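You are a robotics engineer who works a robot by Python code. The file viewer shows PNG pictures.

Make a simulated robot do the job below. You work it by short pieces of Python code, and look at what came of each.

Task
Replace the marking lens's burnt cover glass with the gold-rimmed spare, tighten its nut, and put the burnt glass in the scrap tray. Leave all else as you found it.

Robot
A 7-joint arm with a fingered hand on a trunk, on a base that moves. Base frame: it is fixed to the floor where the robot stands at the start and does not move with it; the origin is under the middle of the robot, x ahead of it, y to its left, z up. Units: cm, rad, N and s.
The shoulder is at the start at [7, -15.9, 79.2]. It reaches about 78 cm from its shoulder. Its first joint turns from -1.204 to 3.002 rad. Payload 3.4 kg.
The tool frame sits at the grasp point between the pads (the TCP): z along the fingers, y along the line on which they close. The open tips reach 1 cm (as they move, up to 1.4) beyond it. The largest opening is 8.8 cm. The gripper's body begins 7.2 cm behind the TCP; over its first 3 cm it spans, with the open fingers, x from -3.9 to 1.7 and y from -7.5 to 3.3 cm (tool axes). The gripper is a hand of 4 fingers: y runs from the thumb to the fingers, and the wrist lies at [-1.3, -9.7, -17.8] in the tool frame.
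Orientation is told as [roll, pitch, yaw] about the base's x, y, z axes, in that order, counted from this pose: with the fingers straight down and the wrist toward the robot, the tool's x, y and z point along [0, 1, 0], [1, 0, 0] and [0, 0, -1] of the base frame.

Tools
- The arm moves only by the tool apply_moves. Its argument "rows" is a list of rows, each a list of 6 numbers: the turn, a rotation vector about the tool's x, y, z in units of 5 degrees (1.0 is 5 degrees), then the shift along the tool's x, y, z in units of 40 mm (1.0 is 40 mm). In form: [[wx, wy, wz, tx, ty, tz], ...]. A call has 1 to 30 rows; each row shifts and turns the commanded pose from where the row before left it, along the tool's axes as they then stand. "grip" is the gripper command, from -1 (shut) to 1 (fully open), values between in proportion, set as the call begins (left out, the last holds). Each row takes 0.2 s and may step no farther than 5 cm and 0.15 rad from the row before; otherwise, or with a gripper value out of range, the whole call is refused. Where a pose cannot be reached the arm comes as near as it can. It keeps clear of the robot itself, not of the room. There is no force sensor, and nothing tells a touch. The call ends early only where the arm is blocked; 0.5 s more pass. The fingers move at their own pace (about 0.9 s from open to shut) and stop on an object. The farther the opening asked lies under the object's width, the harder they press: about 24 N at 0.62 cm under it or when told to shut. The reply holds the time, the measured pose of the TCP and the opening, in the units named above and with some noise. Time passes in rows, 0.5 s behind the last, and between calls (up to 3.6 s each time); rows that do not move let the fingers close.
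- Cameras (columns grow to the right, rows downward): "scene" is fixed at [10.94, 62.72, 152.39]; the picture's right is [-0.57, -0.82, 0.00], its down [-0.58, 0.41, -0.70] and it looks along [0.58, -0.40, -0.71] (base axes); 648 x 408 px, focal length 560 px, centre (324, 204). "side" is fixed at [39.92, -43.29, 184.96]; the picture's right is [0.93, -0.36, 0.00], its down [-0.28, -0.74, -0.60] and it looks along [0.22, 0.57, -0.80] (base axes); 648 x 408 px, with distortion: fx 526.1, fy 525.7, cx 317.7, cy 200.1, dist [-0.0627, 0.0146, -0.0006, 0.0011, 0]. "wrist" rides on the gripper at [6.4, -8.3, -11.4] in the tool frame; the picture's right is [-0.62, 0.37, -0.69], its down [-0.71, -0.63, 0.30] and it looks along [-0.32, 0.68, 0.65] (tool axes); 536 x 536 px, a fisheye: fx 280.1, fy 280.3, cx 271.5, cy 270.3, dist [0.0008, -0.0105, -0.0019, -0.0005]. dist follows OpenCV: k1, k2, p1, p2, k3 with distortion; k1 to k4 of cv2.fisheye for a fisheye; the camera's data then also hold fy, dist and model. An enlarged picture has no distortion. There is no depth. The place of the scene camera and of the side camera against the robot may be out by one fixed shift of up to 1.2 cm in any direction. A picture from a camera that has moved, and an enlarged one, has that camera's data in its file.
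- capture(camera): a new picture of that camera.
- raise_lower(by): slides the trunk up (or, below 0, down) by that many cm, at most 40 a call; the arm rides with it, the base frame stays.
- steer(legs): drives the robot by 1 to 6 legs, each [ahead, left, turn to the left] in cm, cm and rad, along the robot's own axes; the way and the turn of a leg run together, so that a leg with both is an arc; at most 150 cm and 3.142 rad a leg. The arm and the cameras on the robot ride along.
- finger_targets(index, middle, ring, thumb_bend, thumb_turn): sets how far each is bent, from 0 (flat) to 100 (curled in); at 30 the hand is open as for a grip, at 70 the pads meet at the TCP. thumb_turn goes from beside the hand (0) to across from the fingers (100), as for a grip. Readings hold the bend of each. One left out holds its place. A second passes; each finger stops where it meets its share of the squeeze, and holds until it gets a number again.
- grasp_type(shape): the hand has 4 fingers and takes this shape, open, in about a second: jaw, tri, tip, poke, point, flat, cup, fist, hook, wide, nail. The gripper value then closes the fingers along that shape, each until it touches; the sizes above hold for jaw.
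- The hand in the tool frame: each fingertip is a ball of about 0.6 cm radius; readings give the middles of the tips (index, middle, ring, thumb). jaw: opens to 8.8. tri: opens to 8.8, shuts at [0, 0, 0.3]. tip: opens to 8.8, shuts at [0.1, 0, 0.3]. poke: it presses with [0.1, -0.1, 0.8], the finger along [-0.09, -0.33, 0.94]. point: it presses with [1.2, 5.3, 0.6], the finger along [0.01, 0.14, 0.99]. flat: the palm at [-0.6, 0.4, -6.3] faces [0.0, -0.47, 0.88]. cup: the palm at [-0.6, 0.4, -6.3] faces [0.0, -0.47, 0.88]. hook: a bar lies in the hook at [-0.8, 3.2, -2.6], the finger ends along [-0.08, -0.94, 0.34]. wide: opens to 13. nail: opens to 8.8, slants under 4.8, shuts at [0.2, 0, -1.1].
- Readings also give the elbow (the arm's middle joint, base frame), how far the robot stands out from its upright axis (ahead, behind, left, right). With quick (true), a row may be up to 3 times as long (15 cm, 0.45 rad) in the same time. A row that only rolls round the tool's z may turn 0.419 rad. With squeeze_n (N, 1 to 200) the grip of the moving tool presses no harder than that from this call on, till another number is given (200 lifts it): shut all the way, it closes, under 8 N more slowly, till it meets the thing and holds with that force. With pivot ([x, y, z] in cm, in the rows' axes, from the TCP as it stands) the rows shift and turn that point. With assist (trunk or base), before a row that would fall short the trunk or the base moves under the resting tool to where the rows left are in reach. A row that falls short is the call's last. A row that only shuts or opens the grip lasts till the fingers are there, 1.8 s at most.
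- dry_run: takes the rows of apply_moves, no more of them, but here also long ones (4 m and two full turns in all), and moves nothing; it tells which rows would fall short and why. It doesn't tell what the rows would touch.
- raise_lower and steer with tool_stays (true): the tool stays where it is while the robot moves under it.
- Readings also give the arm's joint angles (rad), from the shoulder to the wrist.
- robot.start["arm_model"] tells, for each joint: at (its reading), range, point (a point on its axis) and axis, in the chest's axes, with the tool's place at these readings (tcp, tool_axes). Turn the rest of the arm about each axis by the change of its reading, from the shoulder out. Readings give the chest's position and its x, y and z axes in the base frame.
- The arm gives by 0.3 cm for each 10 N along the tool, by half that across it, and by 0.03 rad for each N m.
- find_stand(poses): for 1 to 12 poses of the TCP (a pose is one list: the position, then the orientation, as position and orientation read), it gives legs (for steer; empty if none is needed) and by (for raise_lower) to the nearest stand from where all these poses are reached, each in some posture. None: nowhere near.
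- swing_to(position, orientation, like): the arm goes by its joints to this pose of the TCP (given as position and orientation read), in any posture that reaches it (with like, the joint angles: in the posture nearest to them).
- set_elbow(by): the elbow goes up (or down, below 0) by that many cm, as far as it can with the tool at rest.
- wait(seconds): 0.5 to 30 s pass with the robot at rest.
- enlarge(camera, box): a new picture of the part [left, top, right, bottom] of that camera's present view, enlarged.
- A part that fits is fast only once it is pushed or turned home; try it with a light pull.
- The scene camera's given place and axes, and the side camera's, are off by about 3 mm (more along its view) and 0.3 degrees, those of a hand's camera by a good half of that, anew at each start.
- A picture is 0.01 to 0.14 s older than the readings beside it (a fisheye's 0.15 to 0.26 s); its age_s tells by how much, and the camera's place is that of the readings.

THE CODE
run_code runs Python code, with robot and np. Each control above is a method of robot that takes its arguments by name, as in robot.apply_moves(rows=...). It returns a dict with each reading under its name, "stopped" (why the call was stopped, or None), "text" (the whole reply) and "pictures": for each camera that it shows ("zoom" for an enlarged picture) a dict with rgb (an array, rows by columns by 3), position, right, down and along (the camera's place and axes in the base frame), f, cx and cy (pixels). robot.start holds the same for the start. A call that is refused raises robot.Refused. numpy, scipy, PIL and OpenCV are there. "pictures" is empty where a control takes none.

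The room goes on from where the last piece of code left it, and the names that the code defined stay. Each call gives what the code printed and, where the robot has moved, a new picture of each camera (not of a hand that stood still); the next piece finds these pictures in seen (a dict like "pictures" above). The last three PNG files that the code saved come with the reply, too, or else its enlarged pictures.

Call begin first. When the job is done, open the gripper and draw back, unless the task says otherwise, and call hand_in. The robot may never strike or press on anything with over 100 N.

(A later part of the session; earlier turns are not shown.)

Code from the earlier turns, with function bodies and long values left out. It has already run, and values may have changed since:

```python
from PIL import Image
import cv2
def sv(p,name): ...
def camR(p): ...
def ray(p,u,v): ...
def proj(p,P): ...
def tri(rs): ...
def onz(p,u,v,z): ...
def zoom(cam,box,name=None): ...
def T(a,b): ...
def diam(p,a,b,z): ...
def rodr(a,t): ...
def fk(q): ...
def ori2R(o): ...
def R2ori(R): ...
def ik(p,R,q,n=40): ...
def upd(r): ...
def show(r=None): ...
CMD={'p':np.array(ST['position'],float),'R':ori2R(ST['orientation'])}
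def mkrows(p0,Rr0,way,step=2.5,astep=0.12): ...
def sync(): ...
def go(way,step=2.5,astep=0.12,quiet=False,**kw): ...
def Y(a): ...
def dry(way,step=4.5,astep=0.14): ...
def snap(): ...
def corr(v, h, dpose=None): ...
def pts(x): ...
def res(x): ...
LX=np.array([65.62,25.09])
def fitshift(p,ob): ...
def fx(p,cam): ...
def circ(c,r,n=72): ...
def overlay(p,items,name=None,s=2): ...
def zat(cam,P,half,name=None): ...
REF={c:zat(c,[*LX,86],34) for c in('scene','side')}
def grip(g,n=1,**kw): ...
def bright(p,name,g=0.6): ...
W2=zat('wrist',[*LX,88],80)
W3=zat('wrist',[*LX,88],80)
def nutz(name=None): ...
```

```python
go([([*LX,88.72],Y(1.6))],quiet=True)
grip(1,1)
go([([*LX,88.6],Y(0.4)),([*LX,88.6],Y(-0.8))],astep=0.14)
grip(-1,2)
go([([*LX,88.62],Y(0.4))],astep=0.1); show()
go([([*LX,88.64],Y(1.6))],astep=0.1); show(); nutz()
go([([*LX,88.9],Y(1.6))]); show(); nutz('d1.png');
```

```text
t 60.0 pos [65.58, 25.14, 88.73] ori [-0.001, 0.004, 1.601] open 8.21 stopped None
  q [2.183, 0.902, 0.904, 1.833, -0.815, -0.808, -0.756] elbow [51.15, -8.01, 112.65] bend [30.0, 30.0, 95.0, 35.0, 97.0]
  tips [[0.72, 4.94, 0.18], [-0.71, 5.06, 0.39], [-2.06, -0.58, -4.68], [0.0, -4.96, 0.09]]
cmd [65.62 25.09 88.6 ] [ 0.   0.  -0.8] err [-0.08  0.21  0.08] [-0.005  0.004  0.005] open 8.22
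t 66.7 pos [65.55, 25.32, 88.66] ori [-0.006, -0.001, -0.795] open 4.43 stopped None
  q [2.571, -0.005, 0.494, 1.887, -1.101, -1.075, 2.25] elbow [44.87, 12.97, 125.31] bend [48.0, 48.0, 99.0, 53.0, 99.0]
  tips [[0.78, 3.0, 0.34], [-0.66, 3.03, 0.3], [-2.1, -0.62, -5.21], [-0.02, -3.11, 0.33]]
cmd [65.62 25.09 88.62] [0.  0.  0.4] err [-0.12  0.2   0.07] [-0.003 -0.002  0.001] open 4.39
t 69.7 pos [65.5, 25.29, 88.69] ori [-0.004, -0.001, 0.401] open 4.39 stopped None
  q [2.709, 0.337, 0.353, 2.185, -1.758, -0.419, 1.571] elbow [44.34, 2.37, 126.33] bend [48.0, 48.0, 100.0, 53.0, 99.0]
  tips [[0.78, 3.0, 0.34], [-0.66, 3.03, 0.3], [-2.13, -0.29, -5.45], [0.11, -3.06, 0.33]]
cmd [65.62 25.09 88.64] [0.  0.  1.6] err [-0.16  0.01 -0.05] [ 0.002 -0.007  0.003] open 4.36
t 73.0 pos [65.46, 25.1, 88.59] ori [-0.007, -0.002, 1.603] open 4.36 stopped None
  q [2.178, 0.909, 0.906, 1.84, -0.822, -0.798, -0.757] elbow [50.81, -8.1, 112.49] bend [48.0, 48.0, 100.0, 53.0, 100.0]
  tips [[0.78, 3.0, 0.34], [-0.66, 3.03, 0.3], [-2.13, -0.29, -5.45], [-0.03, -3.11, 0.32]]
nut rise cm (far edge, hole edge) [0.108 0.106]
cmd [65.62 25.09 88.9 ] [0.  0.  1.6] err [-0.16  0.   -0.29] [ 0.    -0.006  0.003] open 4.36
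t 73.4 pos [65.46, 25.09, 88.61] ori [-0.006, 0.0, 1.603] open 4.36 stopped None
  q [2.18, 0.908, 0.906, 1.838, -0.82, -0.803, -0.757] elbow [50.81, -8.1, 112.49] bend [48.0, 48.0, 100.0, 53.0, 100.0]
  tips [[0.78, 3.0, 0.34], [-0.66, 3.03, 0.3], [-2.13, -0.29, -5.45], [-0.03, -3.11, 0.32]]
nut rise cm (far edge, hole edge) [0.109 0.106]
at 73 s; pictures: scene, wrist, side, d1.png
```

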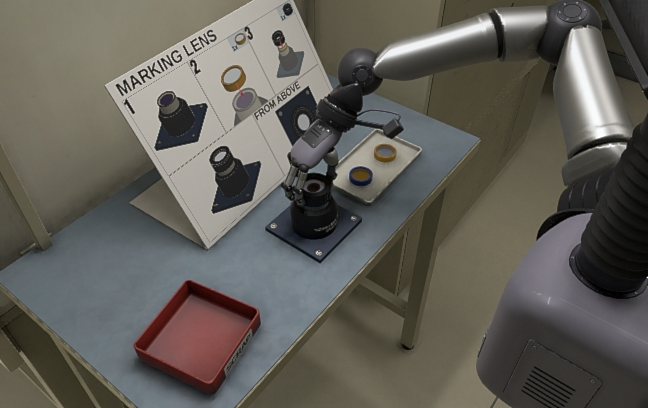

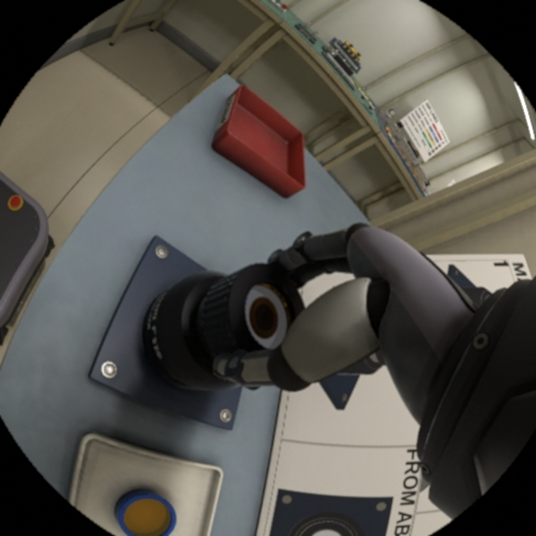

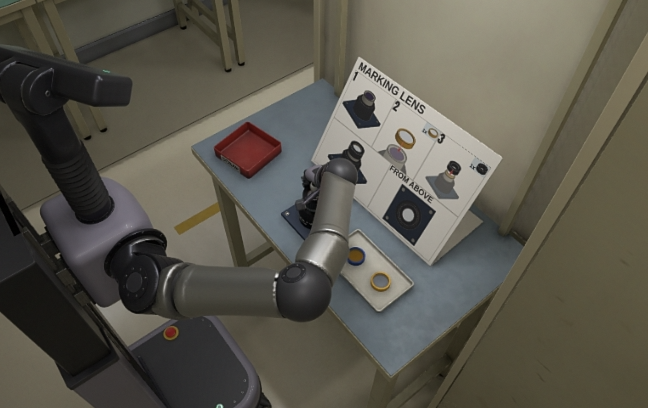

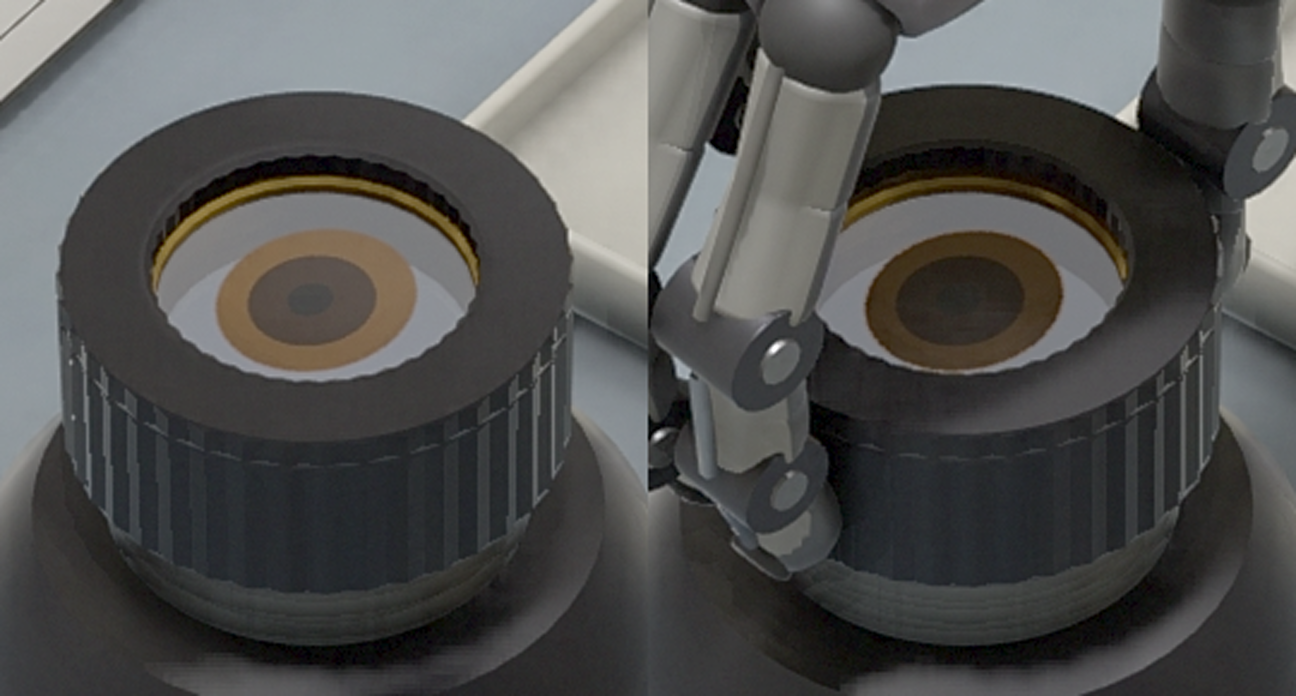

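```python
def unscrew(z=88.62,a0=-0.8,a1=1.6):
    go([([*LX,CMD['p'][2]-0.26],Y(a1))],quiet=True)
    grip(1,1)
    go([([*LX,z],Y((a0+a1)/2)),([*LX,z],Y(a0))],astep=0.14)
    grip(-1,2)
    go([([*LX,z+.02],Y((a0+a1)/2))],astep=0.1); show()
    go([([*LX,z+.04],Y(a1))],astep=0.1); show(); nutz()
    go([([*LX,z+.3],Y(a1))]); show(); nutz('d1.png');
unscrew()
```

```text
t 75.1 pos [65.55, 25.08, 88.59] ori [0.003, 0.003, 1.6] open 8.66 stopped None
  q [2.178, 0.906, 0.906, 1.836, -0.822, -0.803, -0.754] elbow [50.81, -8.1, 112.49] bend [30.0, 30.0, 96.0, 30.0, 97.0]
  tips [[0.8, 4.99, 0.24], [-0.63, 4.92, 0.46], [-2.07, -0.66, -4.8], [-0.02, -5.12, 0.1]]
cmd [65.62 25.09 88.62] [ 0.   0.  -0.8] err [-0.16  0.05  0.07] [0.004 0.001 0.003] open 8.83
t 81.8 pos [65.55, 25.04, 88.48] ori [0.001, 0.005, -0.795] open 4.38 stopped None
  q [2.569, 0.017, 0.504, 1.899, -1.122, -1.08, 2.264] elbow [45.14, 12.47, 125.16] bend [48.0, 48.0, 99.0, 54.0, 100.0]
  tips [[0.74, 3.05, 0.25], [-0.89, 3.04, 0.31], [-2.14, -0.62, -5.27], [-0.05, -3.18, 0.22]]
cmd [65.62 25.09 88.64] [0.  0.  0.4] err [-0.01 -0.12 -0.17] [-0.001 -0.001 -0.002] open 4.3
t 84.8 pos [65.61, 24.97, 88.47] ori [-0.001, -0.001, 0.398] open 4.3 stopped None
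  q [2.698, 0.354, 0.36, 2.185, -1.773, -0.433, 1.576] elbow [44.5, 2.37, 126.28] bend [48.0, 49.0, 100.0, 55.0, 100.0]
  tips [[0.74, 3.05, 0.25], [-0.89, 3.04, 0.31], [-2.0, -0.31, -5.5], [-0.02, -3.14, 0.17]]
cmd [65.62 25.09 88.66] [0.  0.  1.6] err [ 0.18  0.11 -0.03] [ 0.004 -0.001 -0.001] open 4.25
t 87.7 pos [65.8, 25.2, 88.63] ori [-0.001, -0.004, 1.599] open 4.25 stopped None
  q [2.175, 0.911, 0.909, 1.834, -0.817, -0.805, -0.761] elbow [50.84, -8.55, 112.59] bend [47.0, 48.0, 100.0, 57.0, 100.0]
  tips [[0.81, 3.15, 0.31], [-0.7, 3.02, 0.31], [-2.0, -0.31, -5.5], [-0.04, -3.09, 0.27]]
nut rise cm (far edge, hole edge) [0.147 0.13 ]
cmd [65.62 25.09 88.92] [0.  0.  1.6] err [ 0.18  0.11 -0.26] [ 0.005  0.    -0.   ] open 4.27
t 88.2 pos [65.8, 25.2, 88.66] ori [0.0, -0.005, 1.6] open 4.27 stopped None
  q [2.176, 0.909, 0.911, 1.833, -0.815, -0.808, -0.759] elbow [50.84, -8.55, 112.59] bend [47.0, 48.0, 100.0, 57.0, 100.0]
  tips [[0.81, 3.15, 0.31], [-0.7, 3.02, 0.31], [-2.0, -0.31, -5.5], [-0.04, -3.09, 0.27]]
nut rise cm (far edge, hole edge) [0.148 0.13 ]
at 88 s; pictures: scene, wrist, side, d1.png
```

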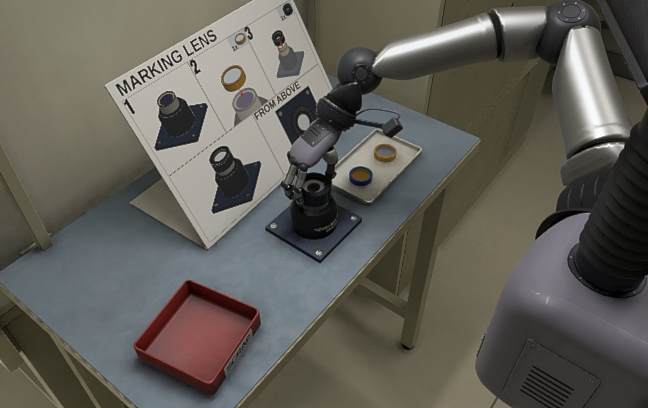

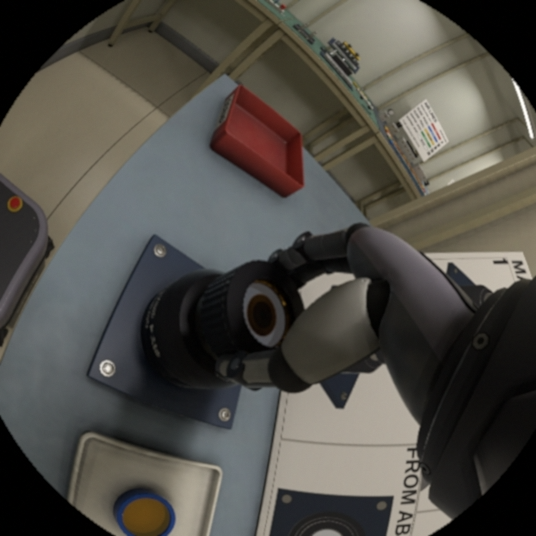

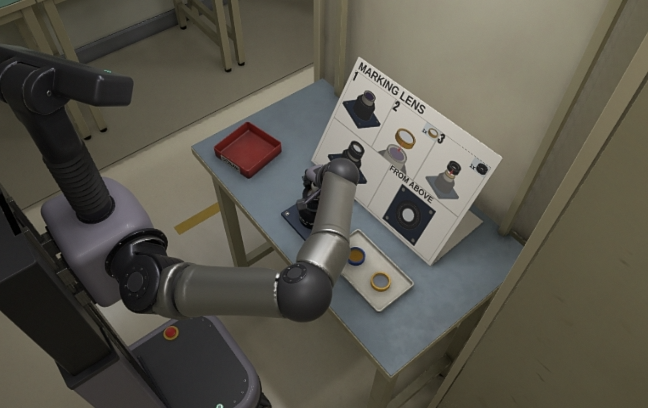

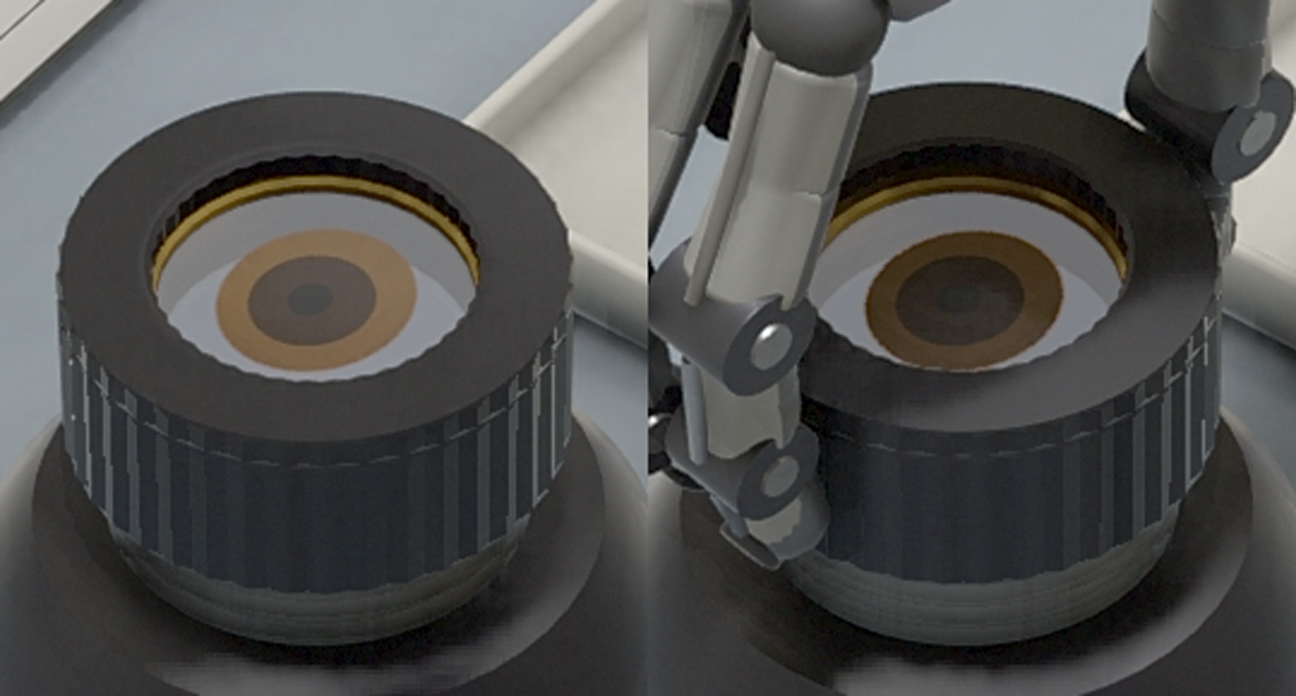

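```python
unscrew(z=88.68)
```

```text
t 90.2 pos [65.51, 25.04, 88.43] ori [-0.005, 0.002, 1.601] open 8.81 stopped None
  q [2.182, 0.906, 0.904, 1.838, -0.822, -0.803, -0.754] elbow [50.8, -8.33, 112.51] bend [30.0, 30.0, 95.0, 30.0, 98.0]
  tips [[0.82, 4.91, 0.18], [-0.69, 4.95, 0.42], [-2.1, -0.63, -4.61], [0.02, -5.11, 0.07]]
cmd [65.62 25.09 88.68] [ 0.   0.  -0.8] err [-0.11  0.04 -0.06] [ 0.002 -0.002  0.   ] open 8.81
t 97.7 pos [65.55, 25.15, 88.59] ori [0.002, 0.003, -0.796] open 4.46 stopped None
  q [2.567, 0.014, 0.506, 1.894, -1.121, -1.082, 2.264] elbow [45.15, 12.84, 125.46] bend [47.0, 48.0, 100.0, 54.0, 100.0]
  tips [[0.8, 3.06, 0.25], [-0.78, 3.09, 0.25], [-2.1, -0.43, -5.53], [-0.1, -3.1, 0.28]]
cmd [65.62 25.09 88.7 ] [0.  0.  0.4] err [-0.11  0.02 -0.07] [-0.    -0.002 -0.003] open 4.38
t 100.8 pos [65.51, 25.11, 88.63] ori [-0.001, -0.002, 0.397] open 4.38 stopped None
  q [2.695, 0.365, 0.367, 2.187, -1.777, -0.442, 1.574] elbow [44.74, 2.31, 126.03] bend [47.0, 48.0, 100.0, 54.0, 100.0]
  tips [[0.8, 3.06, 0.25], [-0.7, 3.13, 0.32], [-2.1, -0.43, -5.53], [0.03, -3.25, 0.28]]
cmd [65.62 25.09 88.72] [0.  0.  1.6] err [-0.15 -0.05 -0.16] [-0.     0.002 -0.004] open 4.36
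t 103.7 pos [65.47, 25.04, 88.56] ori [0.002, 0.0, 1.596] open 4.36 stopped None
  q [2.18, 0.911, 0.902, 1.841, -0.822, -0.801, -0.752] elbow [50.68, -8.37, 112.63] bend [47.0, 47.0, 100.0, 56.0, 100.0]
  tips [[0.8, 3.06, 0.25], [-0.75, 3.17, 0.33], [-2.1, -0.43, -5.53], [-0.16, -3.09, 0.21]]
nut rise cm (far edge, hole edge) [0.186 0.168]
cmd [65.62 25.09 88.98] [0.  0.  1.6] err [-0.14 -0.06 -0.38] [-0.002  0.003 -0.002] open 4.36
t 104.3 pos [65.48, 25.03, 88.6] ori [0.003, 0.002, 1.598] open 4.36 stopped None
  q [2.182, 0.911, 0.902, 1.841, -0.82, -0.805, -0.752] elbow [50.84, -8.28, 113.1] bend [47.0, 47.0, 100.0, 56.0, 100.0]
  tips [[0.8, 3.06, 0.25], [-0.75, 3.17, 0.33], [-2.1, -0.43, -5.53], [-0.16, -3.09, 0.21]]
nut rise cm (far edge, hole edge) [0.186 0.168]
at 104 s; pictures: scene, wrist, side, d1.png
```

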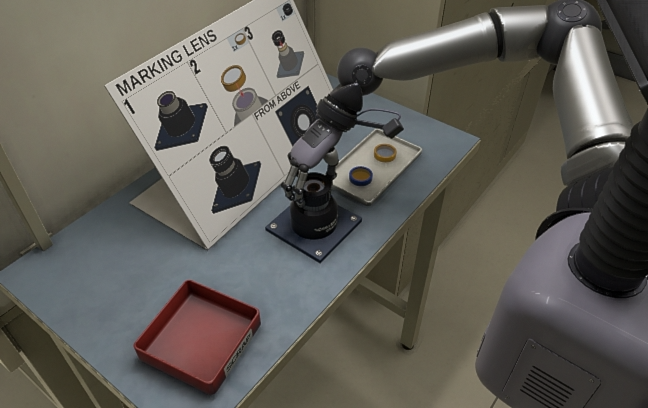

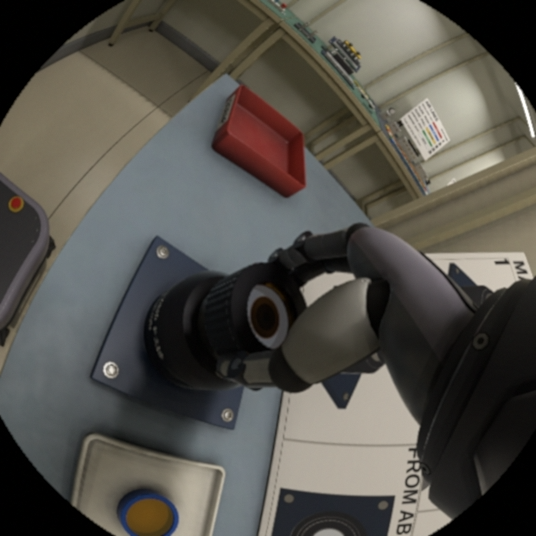

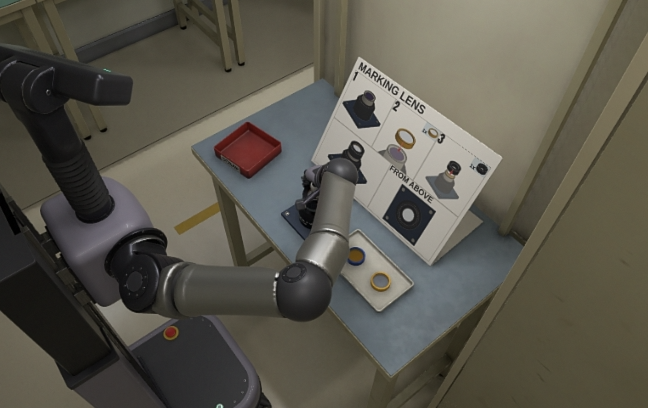

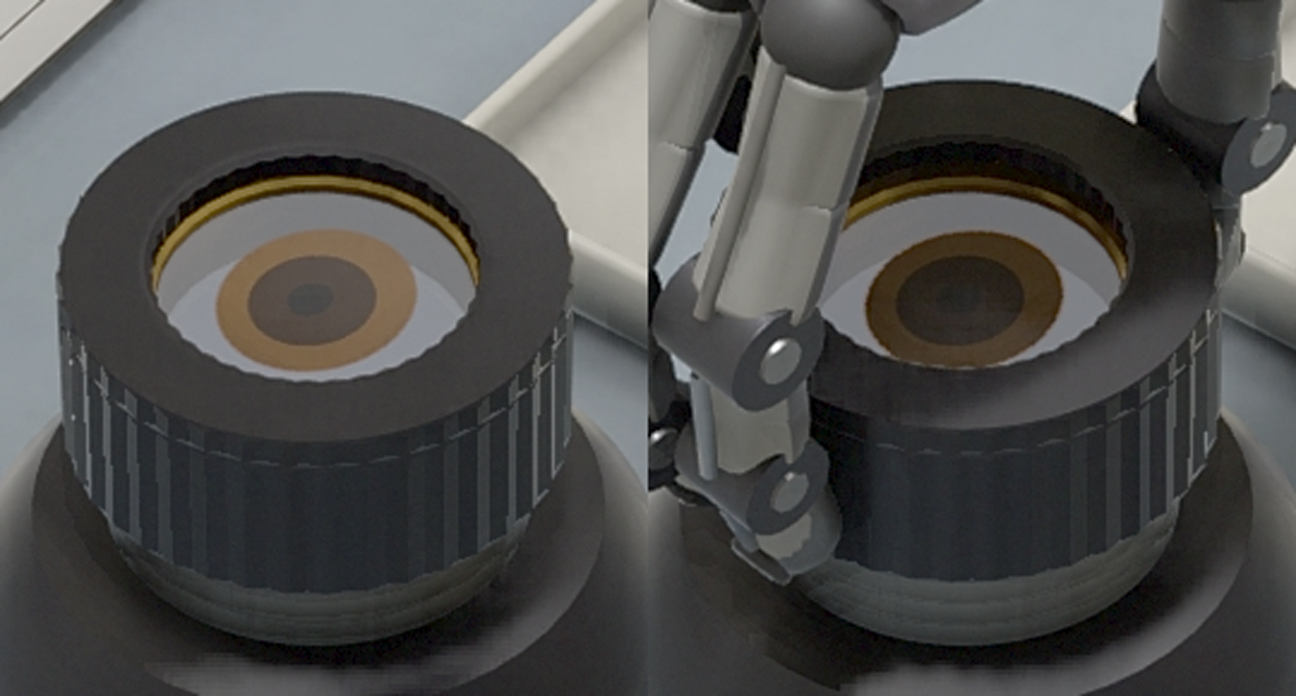

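```python
unscrew(z=88.72)
```

```text
t 107.2 pos [65.58, 25.02, 88.58] ori [0.002, 0.002, 1.596] open 8.67 stopped None
  q [2.178, 0.904, 0.904, 1.834, -0.819, -0.803, -0.754] elbow [50.79, -8.02, 112.67] bend [31.0, 30.0, 95.0, 30.0, 97.0]
  tips [[0.63, 4.69, 0.3], [-0.64, 4.99, 0.37], [-2.04, -0.59, -4.7], [0.08, -5.2, 0.15]]
cmd [65.62 25.09 88.72] [ 0.   0.  -0.8] err [-0.02 -0.1  -0.12] [0.001 0.001 0.002] open 8.67
t 113.9 pos [65.49, 25.25, 88.53] ori [-0.001, 0.002, -0.794] open 5.12 stopped None
  q [2.567, 0.01, 0.504, 1.892, -1.112, -1.082, 2.257] elbow [44.97, 12.84, 125.7] bend [43.0, 46.0, 100.0, 55.0, 99.0]
  tips [[0.66, 3.38, 0.63], [-0.71, 3.17, 0.36], [-2.09, -0.57, -5.31], [0.1, -3.05, 0.27]]
cmd [65.62 25.09 88.74] [0.  0.  0.4] err [-0.33  0.06 -0.11] [-0.006  0.002  0.002] open 5.08
t 117.0 pos [65.29, 25.15, 88.63] ori [-0.005, 0.004, 0.402] open 5.08 stopped None
  q [2.702, 0.349, 0.358, 2.187, -1.761, -0.428, 1.567] elbow [44.65, 2.42, 125.97] bend [43.0, 46.0, 100.0, 55.0, 100.0]
  tips [[0.69, 3.28, 0.49], [-0.71, 3.17, 0.36], [-2.13, -0.24, -5.51], [-0.04, -2.99, 0.3]]
cmd [65.62 25.09 88.76] [0.  0.  1.6] err [-0.04 -0.26 -0.13] [ 0.002 -0.001  0.003] open 5.08
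t 120.0 pos [65.58, 24.83, 88.63] ori [-0.001, -0.002, 1.603] open 5.08 stopped None
  q [2.176, 0.908, 0.906, 1.834, -0.819, -0.805, -0.763] elbow [50.7, -7.95, 112.71] bend [43.0, 46.0, 100.0, 55.0, 99.0]
  tips [[0.69, 3.28, 0.49], [-0.71, 3.17, 0.36], [-2.13, -0.24, -5.51], [0.06, -3.04, 0.27]]
nut rise cm (far edge, hole edge) [0.223 0.204]
cmd [65.62 25.09 89.02] [0.  0.  1.6] err [-0.05 -0.26 -0.37] [ 0.    -0.001  0.004] open 5.08
t 120.4 pos [65.57, 24.83, 88.65] ori [-0.001, 0.0, 1.604] open 5.08 stopped None
  q [2.18, 0.909, 0.906, 1.836, -0.819, -0.806, -0.761] elbow [50.79, -8.31, 112.68] bend [43.0, 46.0, 100.0, 55.0, 99.0]
  tips [[0.69, 3.28, 0.49], [-0.71, 3.17, 0.36], [-2.13, -0.24, -5.51], [0.06, -3.04, 0.27]]
nut rise cm (far edge, hole edge) [0.224 0.205]
at 120 s; pictures: scene, wrist, side, d1.png
```

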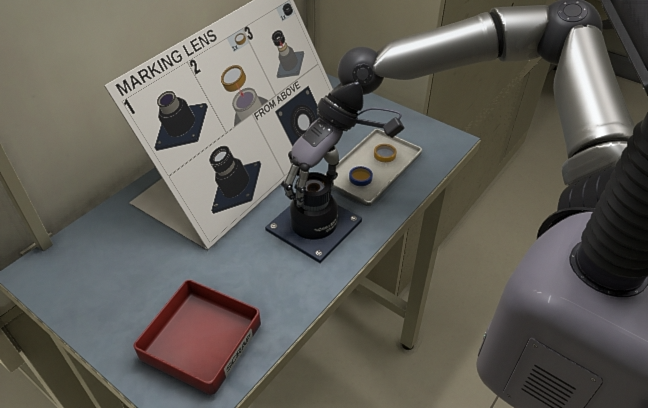

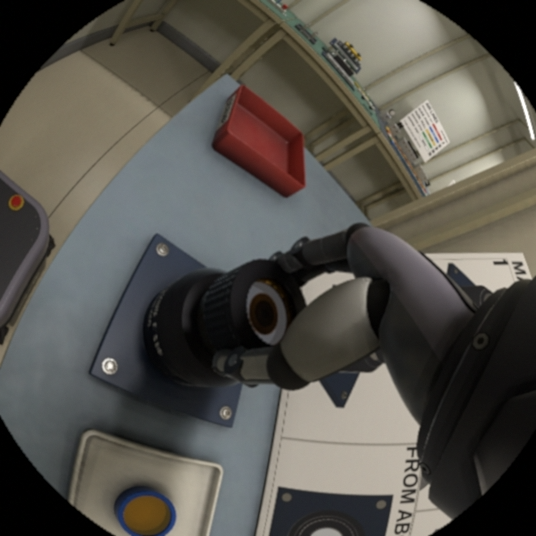

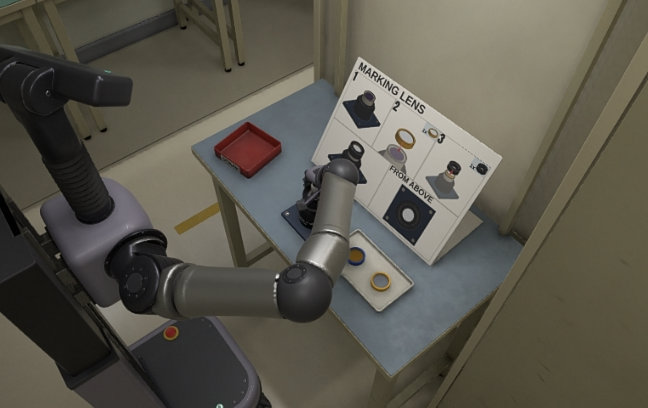

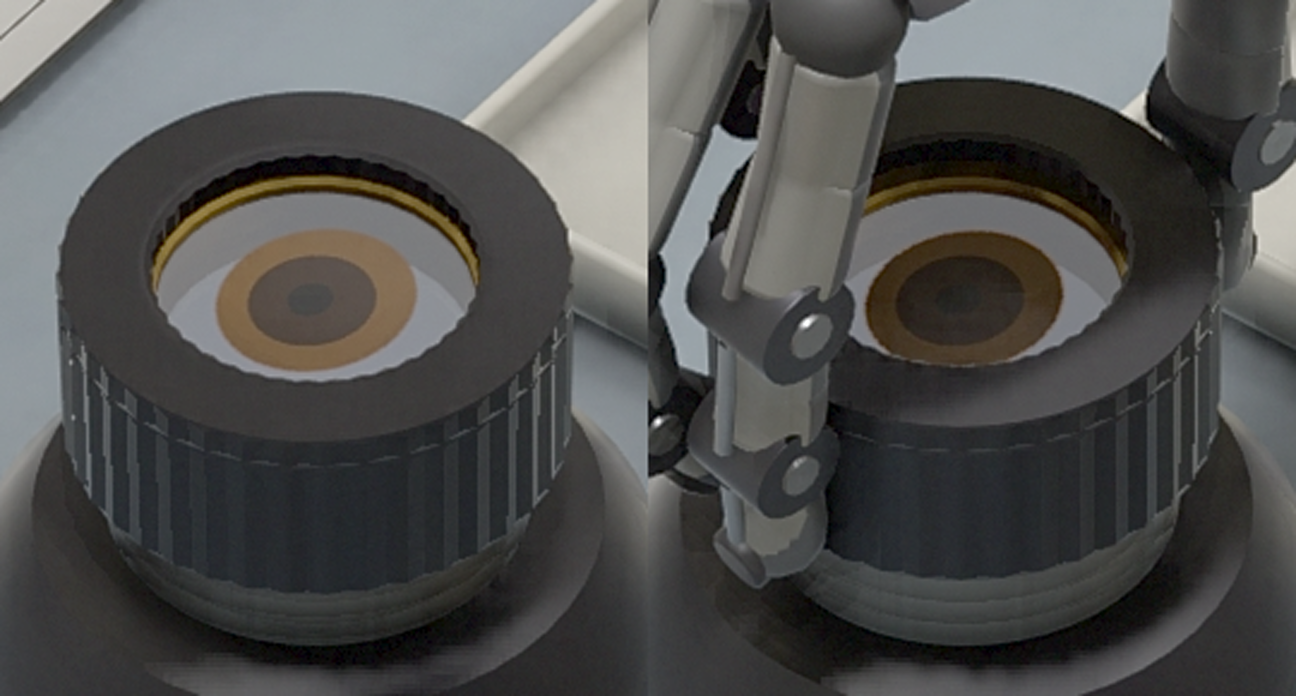

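```python
unscrew(z=89.0)
```

```text
t 122.4 pos [65.69, 25.05, 88.67] ori [-0.001, -0.004, 1.6] open 8.59 stopped None
  q [2.176, 0.909, 0.906, 1.838, -0.819, -0.801, -0.761] elbow [51.04, -8.1, 112.66] bend [30.0, 30.0, 95.0, 26.0, 97.0]
  tips [[0.81, 4.91, 0.31], [-0.68, 4.89, 0.3], [-2.15, -0.59, -4.7], [0.02, -5.14, 0.13]]
cmd [65.62 25.09 89.  ] [ 0.   0.  -0.8] err [ 0.02  0.02 -0.09] [0.002 0.001 0.006] open 8.6
t 129.7 pos [65.37, 25.22, 88.81] ori [0.0, 0.001, -0.797] open 5.11 stopped None
  q [2.58, 0.007, 0.503, 1.895, -1.105, -1.082, 2.255] elbow [44.69, 12.91, 125.73] bend [43.0, 46.0, 100.0, 54.0, 100.0]
  tips [[0.71, 3.26, 0.6], [-0.84, 3.23, 0.38], [-1.96, -0.62, -5.22], [0.0, -3.05, 0.32]]
cmd [65.62 25.09 89.02] [0.  0.  0.4] err [-0.17 -0.07 -0.18] [-0.     0.001 -0.005] open 5.08
t 132.8 pos [65.45, 25.02, 88.84] ori [0.0, 0.001, 0.395] open 5.08 stopped None
  q [2.707, 0.367, 0.367, 2.185, -1.737, -0.443, 1.538] elbow [44.5, 1.86, 125.87] bend [43.0, 46.0, 100.0, 54.0, 100.0]
  tips [[0.73, 3.31, 0.48], [-0.84, 3.23, 0.38], [-2.12, -0.42, -5.49], [0.0, -3.05, 0.32]]
cmd [65.62 25.09 89.04] [0.  0.  1.6] err [-0.01 -0.18 -0.14] [-0.005 -0.001 -0.002] open 5.03
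t 135.9 pos [65.61, 24.91, 88.9] ori [-0.001, 0.005, 1.598] open 5.03 stopped None
  q [2.187, 0.908, 0.908, 1.834, -0.822, -0.813, -0.747] elbow [50.64, -8.27, 112.62] bend [43.0, 46.0, 100.0, 55.0, 100.0]
  tips [[0.69, 3.39, 0.49], [-0.84, 3.23, 0.38], [-2.12, -0.42, -5.49], [0.0, -2.9, 0.3]]
nut rise cm (far edge, hole edge) [0.262 0.25 ]
cmd [65.62 25.09 89.3 ] [0.  0.  1.6] err [-0.03 -0.18 -0.38] [-0.007  0.001 -0.002] open 5.05
t 136.4 pos [65.59, 24.91, 88.92] ori [0.001, 0.007, 1.598] open 5.05 stopped None
  q [2.187, 0.906, 0.909, 1.833, -0.82, -0.817, -0.749] elbow [50.64, -8.27, 112.62] bend [43.0, 46.0, 100.0, 55.0, 100.0]
  tips [[0.69, 3.39, 0.49], [-0.84, 3.23, 0.38], [-2.12, -0.42, -5.49], [-0.1, -2.94, 0.22]]
nut rise cm (far edge, hole edge) [0.263 0.253]
at 136 s; pictures: scene, wrist, side, d1.png
```

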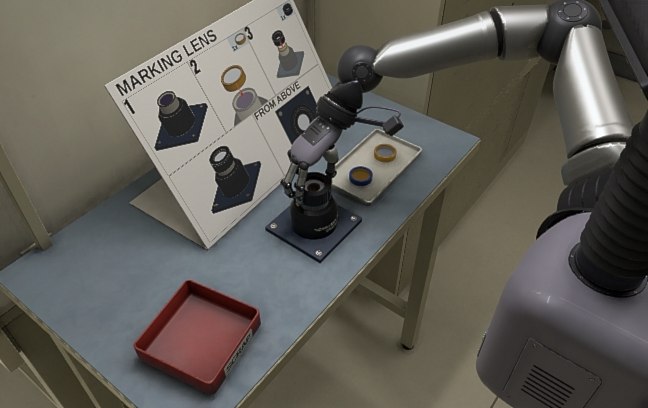

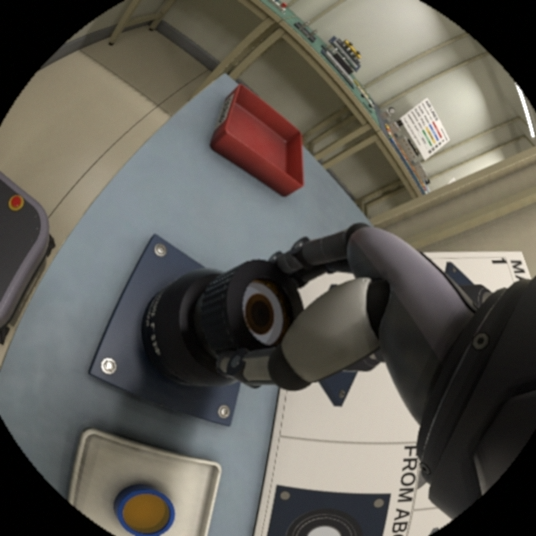

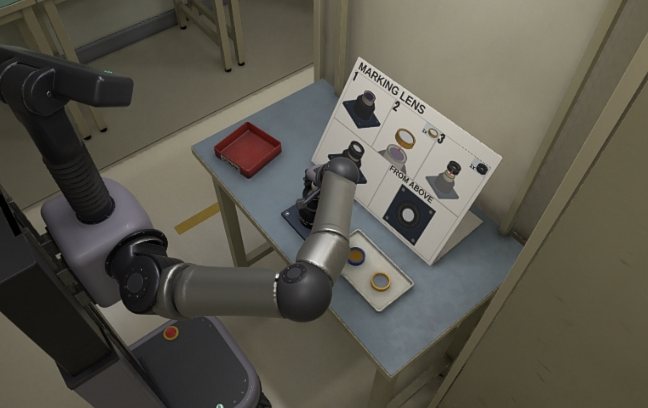

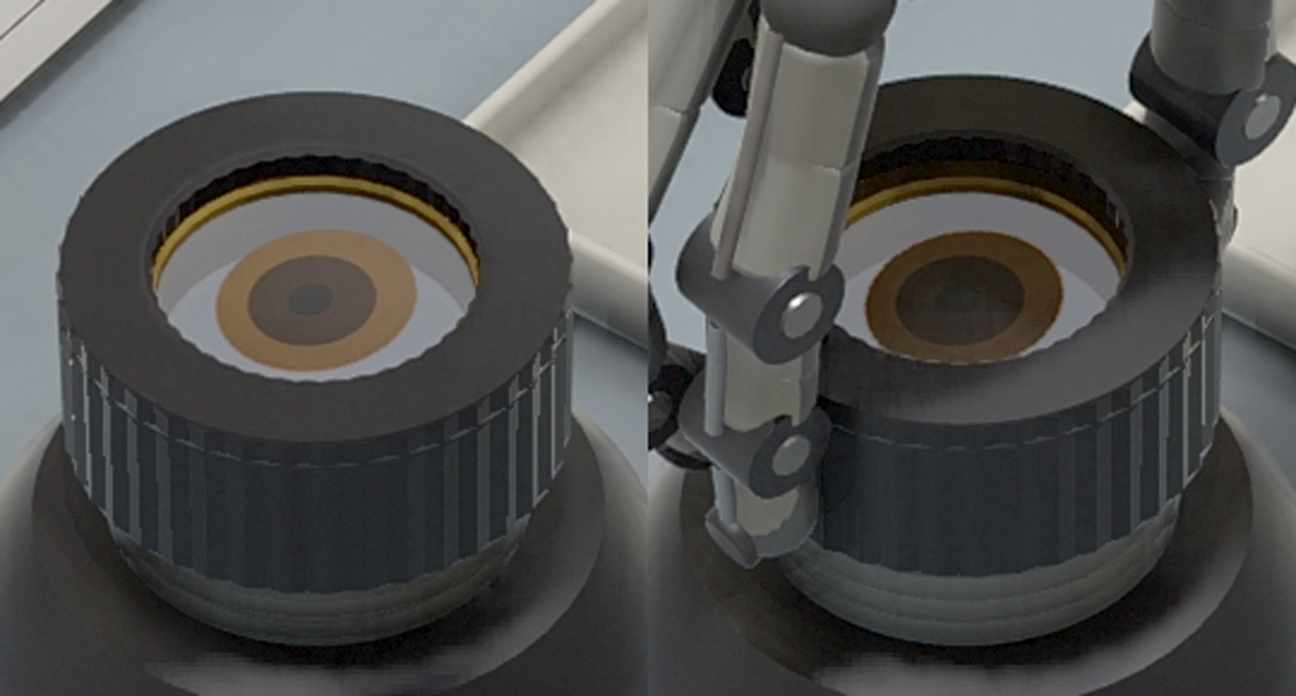

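```python
unscrew(z=89.05)
```

```text
t 138.4 pos [65.62, 25.09, 88.92] ori [-0.001, 0.005, 1.599] open 8.67 stopped None
  q [2.185, 0.908, 0.908, 1.834, -0.82, -0.812, -0.75] elbow [50.64, -8.27, 112.62] bend [32.0, 30.0, 95.0, 33.0, 97.0]
  tips [[0.69, 4.76, 0.28], [-0.68, 4.97, 0.21], [-2.12, -0.58, -4.72], [-0.08, -5.05, 0.09]]
cmd [65.62 25.09 89.05] [ 0.   0.  -0.8] err [-0.08  0.08 -0.29] [-0.003  0.006  0.   ] open 8.77
t 145.2 pos [65.51, 25.03, 88.87] ori [-0.006, 0.002, -0.799] open 4.47 stopped None
  q [2.601, -0.035, 0.469, 1.888, -1.052, -1.049, 2.22] elbow [44.0, 13.5, 125.75] bend [47.0, 47.0, 100.0, 52.0, 99.0]
  tips [[0.68, 3.1, 0.35], [-0.58, 3.08, 0.24], [-2.1, -0.63, -5.17], [0.1, -3.04, 0.29]]
cmd [65.62 25.09 89.07] [0.  0.  0.4] err [-0.18 -0.02 -0.1 ] [-0.002  0.002  0.   ] open 4.36
t 148.2 pos [65.44, 25.07, 88.97] ori [-0.001, 0.003, 0.4] open 4.36 stopped None
  q [2.728, 0.302, 0.326, 2.18, -1.712, -0.377, 1.548] elbow [43.74, 3.29, 127.2] bend [47.0, 48.0, 100.0, 54.0, 99.0]
  tips [[0.68, 3.1, 0.35], [-0.72, 3.05, 0.28], [-2.11, -0.27, -5.51], [0.1, -3.04, 0.29]]
cmd [65.62 25.09 89.09] [0.  0.  1.6] err [-0.2  -0.04 -0.11] [-0.002  0.003 -0.001] open 4.4
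t 151.2 pos [65.42, 25.05, 88.98] ori [0.003, 0.002, 1.599] open 4.4 stopped None
  q [2.187, 0.906, 0.904, 1.836, -0.815, -0.81, -0.752] elbow [50.58, -8.28, 112.58] bend [47.0, 47.0, 100.0, 55.0, 100.0]
  tips [[0.68, 3.1, 0.35], [-0.72, 3.05, 0.28], [-2.11, -0.27, -5.51], [-0.01, -3.05, 0.24]]
nut rise cm (far edge, hole edge) [0.301 0.29 ]
cmd [65.62 25.09 89.35] [0.  0.  1.6] err [-0.19 -0.03 -0.34] [-0.002  0.004 -0.001] open 4.39
t 151.8 pos [65.43, 25.06, 89.01] ori [0.004, 0.002, 1.599] open 4.39 stopped None
  q [2.187, 0.902, 0.906, 1.833, -0.812, -0.813, -0.752] elbow [51.01, -8.12, 112.87] bend [47.0, 47.0, 100.0, 55.0, 100.0]
  tips [[0.68, 3.1, 0.35], [-0.72, 3.05, 0.28], [-2.11, -0.27, -5.51], [-0.01, -3.05, 0.24]]
nut rise cm (far edge, hole edge) [0.302 0.293]
at 152 s; pictures: scene, wrist, side, d1.png
```

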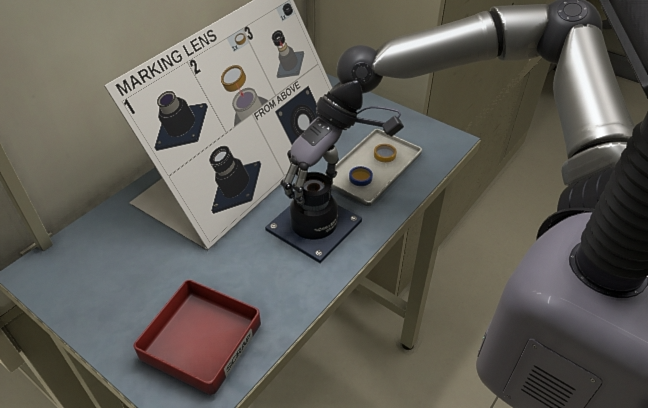

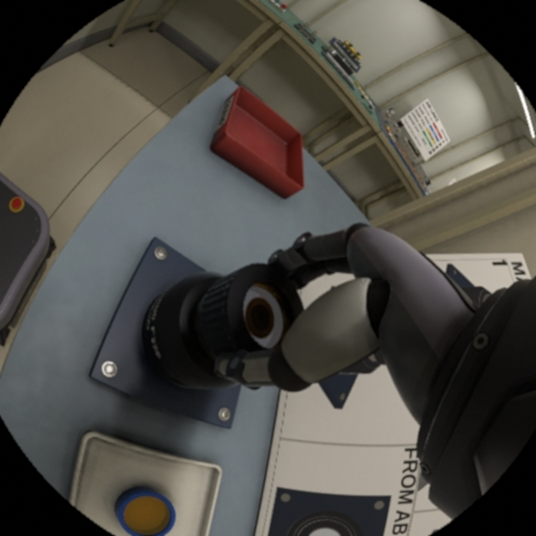

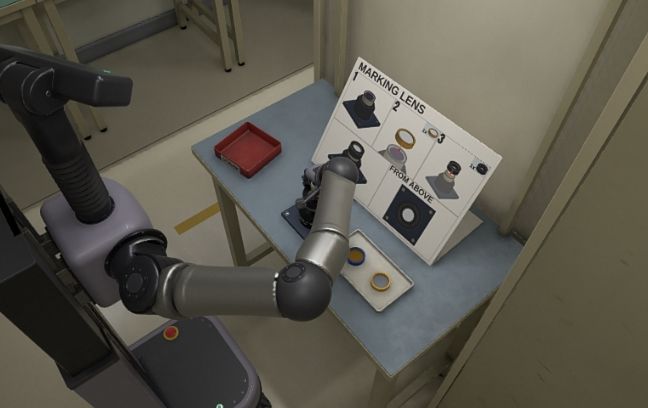

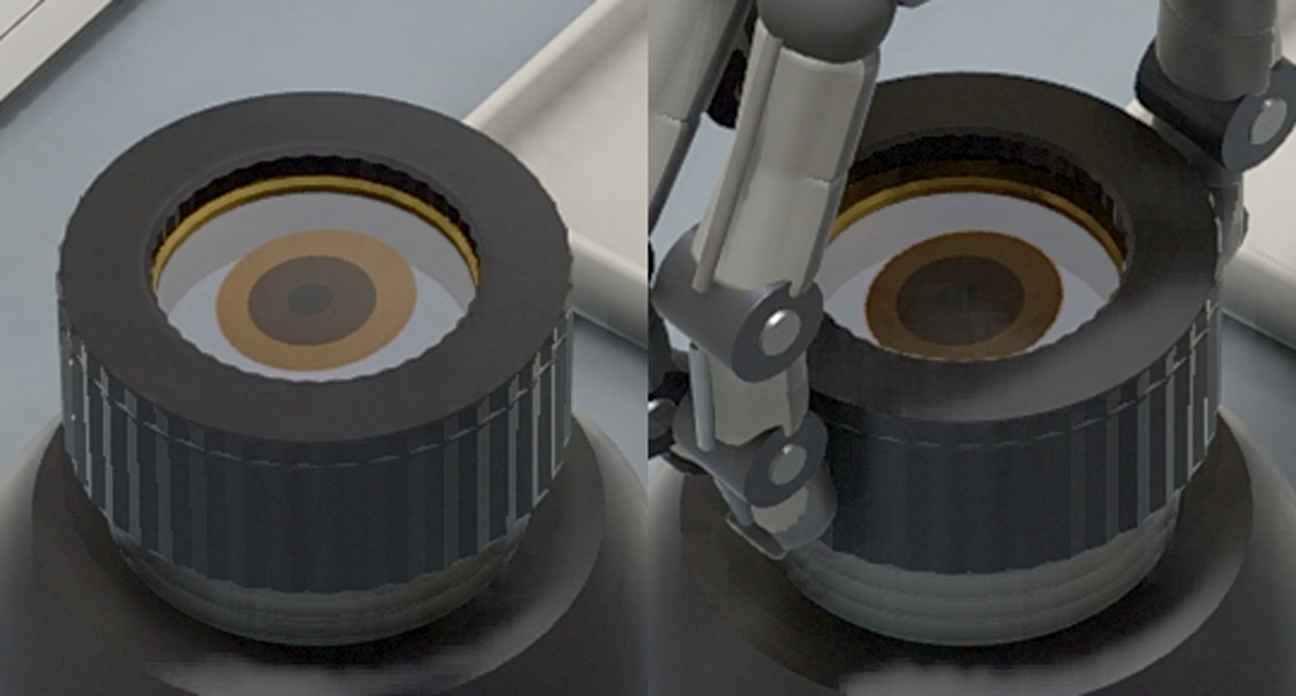

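```python
CMD['p']=CMD['p']+np.array([-0.08,0.0,-0.1])
unscrew(z=89.0)
```

```text
t 153.9 pos [65.66, 25.11, 89.02] ori [0.001, 0.001, 1.601] open 8.25 stopped None
  q [2.183, 0.901, 0.906, 1.827, -0.81, -0.813, -0.757] elbow [51.01, -8.12, 112.87] bend [30.0, 30.0, 96.0, 35.0, 98.0]
  tips [[0.79, 4.91, 0.17], [-0.77, 4.98, 0.4], [-2.1, -0.62, -4.64], [0.01, -5.02, 0.04]]
cmd [65.62 25.09 89.  ] [ 0.   0.  -0.8] err [0.   0.04 0.05] [ 0.002 -0.002  0.003] open 8.2
t 160.5 pos [65.66, 25.11, 88.97] ori [0.004, 0.003, -0.796] open 4.85 stopped None
  q [2.587, -0.01, 0.483, 1.892, -1.089, -1.059, 2.241] elbow [44.41, 13.06, 125.77] bend [49.0, 49.0, 98.0, 47.0, 100.0]
  tips [[0.71, 2.9, 0.35], [-0.79, 2.88, 0.33], [-2.1, -0.49, -4.95], [-0.14, -3.31, 0.28]]
cmd [65.62 25.09 89.02] [0.  0.  0.4] err [ 0.04  0.13 -0.04] [0.001 0.    0.002] open 4.43
t 163.5 pos [65.66, 25.22, 88.98] ori [0.001, 0.0, 0.402] open 4.43 stopped None
  q [2.717, 0.326, 0.342, 2.18, -1.733, -0.398, 1.552] elbow [43.87, 3.03, 126.36] bend [49.0, 49.0, 100.0, 50.0, 100.0]
  tips [[0.75, 2.86, 0.31], [-0.76, 2.9, 0.33], [-1.99, -0.4, -5.6], [-0.14, -3.31, 0.28]]
cmd [65.62 25.09 89.04] [0.  0.  1.6] err [ 0.06  0.15 -0.04] [0.003 0.002 0.   ] open 4.45
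t 166.6 pos [65.68, 25.24, 89.0] ori [0.002, -0.003, 1.6] open 4.45 stopped None
  q [2.18, 0.906, 0.909, 1.829, -0.81, -0.81, -0.761] elbow [50.75, -8.35, 112.77] bend [48.0, 49.0, 100.0, 52.0, 99.0]
  tips [[0.74, 3.0, 0.31], [-0.81, 3.03, 0.34], [-1.99, -0.4, -5.6], [0.13, -3.16, 0.27]]
nut rise cm (far edge, hole edge) [0.34  0.332]
cmd [65.62 25.09 89.3 ] [0.  0.  1.6] err [ 0.03  0.15 -0.27] [0.002 0.003 0.002] open 4.43
t 167.2 pos [65.65, 25.24, 89.03] ori [0.003, -0.002, 1.602] open 4.43 stopped None
  q [2.18, 0.906, 0.911, 1.829, -0.808, -0.813, -0.763] elbow [50.75, -8.35, 112.77] bend [48.0, 48.0, 100.0, 52.0, 99.0]
  tips [[0.74, 3.0, 0.31], [-0.85, 3.02, 0.37], [-1.99, -0.4, -5.6], [0.13, -3.16, 0.27]]
nut rise cm (far edge, hole edge) [0.341 0.335]
at 167 s; pictures: scene, wrist, side, d1.png
```

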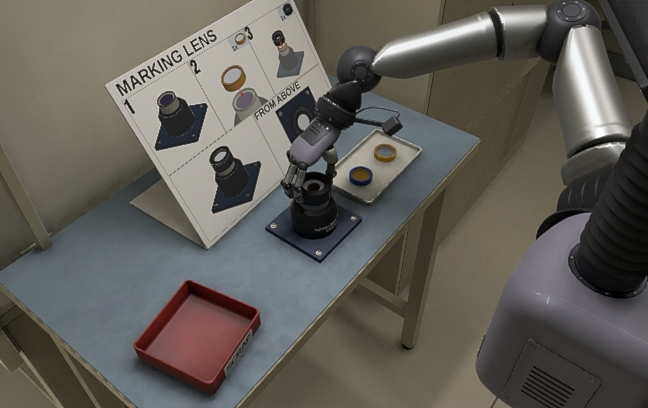

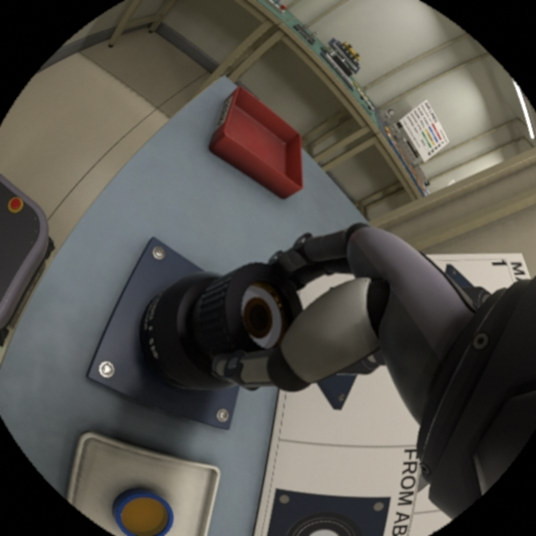

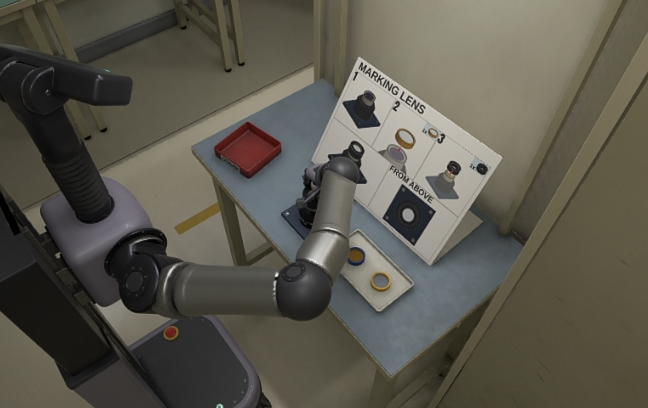

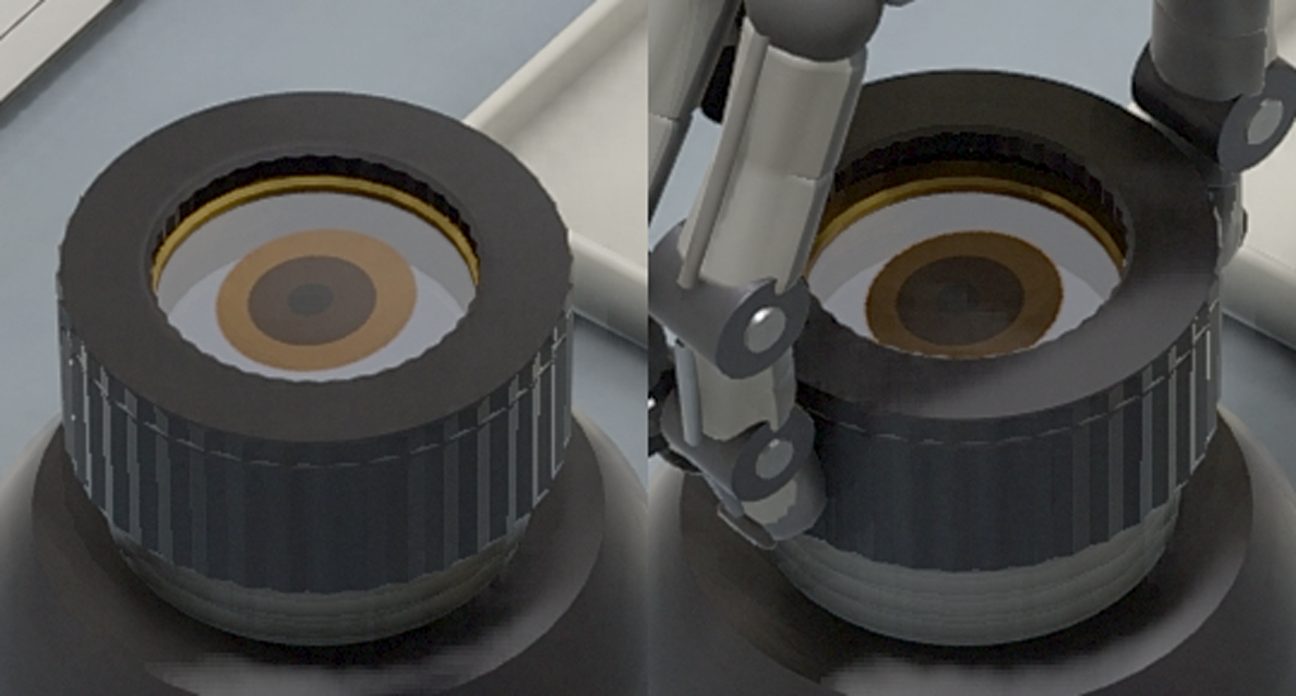

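```python
unscrew(z=89.04)
```

```text
t 169.1 pos [65.71, 25.02, 88.89] ori [0.003, 0.003, 1.6] open 8.49 stopped None
  q [2.18, 0.904, 0.909, 1.827, -0.812, -0.813, -0.759] elbow [50.75, -8.35, 112.77] bend [31.0, 30.0, 95.0, 23.0, 97.0]
  tips [[0.67, 4.8, 0.29], [-0.86, 4.95, 0.32], [-2.08, -0.45, -4.67], [-0.05, -5.1, 0.1]]
cmd [65.62 25.09 89.04] [ 0.   0.  -0.8] err [ 0.04  0.03 -0.17] [0.001 0.002 0.004] open 8.49
t 176.4 pos [65.7, 25.12, 88.81] ori [-0.002, 0.002, -0.794] open 6.72 stopped None
  q [2.58, -0.003, 0.492, 1.89, -1.098, -1.072, 2.243] elbow [44.88, 13.13, 125.88] bend [44.0, 48.0, 100.0, 37.0, 99.0]
  tips [[0.69, 3.11, 0.62], [-0.65, 2.99, 0.36], [-2.11, -0.41, -5.58], [0.1, -3.16, 0.39]]
cmd [65.62 25.09 89.06] [0.  0.  0.4] err [ 0.1   0.02 -0.21] [-0.003 -0.006 -0.   ] open 6.56
t 179.5 pos [65.72, 25.11, 88.85] ori [-0.005, -0.004, 0.4] open 6.56 stopped None
  q [2.717, 0.33, 0.344, 2.185, -1.752, -0.408, 1.567] elbow [43.84, 3.06, 126.51] bend [45.0, 49.0, 100.0, 41.0, 99.0]
  tips [[0.69, 3.11, 0.62], [-0.65, 2.99, 0.36], [-2.12, -0.19, -5.52], [0.21, -3.13, 0.46]]
cmd [65.62 25.09 89.08] [0.  0.  1.6] err [-0.05 -0.12 -0.26] [ 0.006 -0.006  0.003] open 6.62
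t 182.6 pos [65.57, 24.97, 88.82] ori [-0.006, -0.006, 1.603] open 6.62 stopped None
  q [2.18, 0.911, 0.909, 1.836, -0.817, -0.806, -0.763] elbow [50.6, -8.34, 112.43] bend [44.0, 47.0, 100.0, 37.0, 100.0]
  tips [[0.67, 3.19, 0.57], [-0.78, 3.11, 0.42], [-2.12, -0.19, -5.52], [0.03, -3.09, 0.38]]
nut rise cm (far edge, hole edge) [0.381 0.392]
cmd [65.62 25.09 89.34] [0.  0.  1.6] err [-0.06 -0.13 -0.48] [ 0.001 -0.005  0.004] open 6.63
t 183.1 pos [65.56, 24.96, 88.86] ori [-0.005, -0.001, 1.604] open 6.63 stopped None
  q [2.183, 0.911, 0.909, 1.836, -0.815, -0.81, -0.761] elbow [51.01, -8.51, 112.87] bend [44.0, 47.0, 100.0, 37.0, 100.0]
  tips [[0.74, 3.26, 0.62], [-0.78, 3.11, 0.42], [-2.12, -0.19, -5.52], [0.0, -3.1, 0.36]]
nut rise cm (far edge, hole edge) [0.382 0.393]
at 183 s; pictures: scene, wrist, side, d1.png
```

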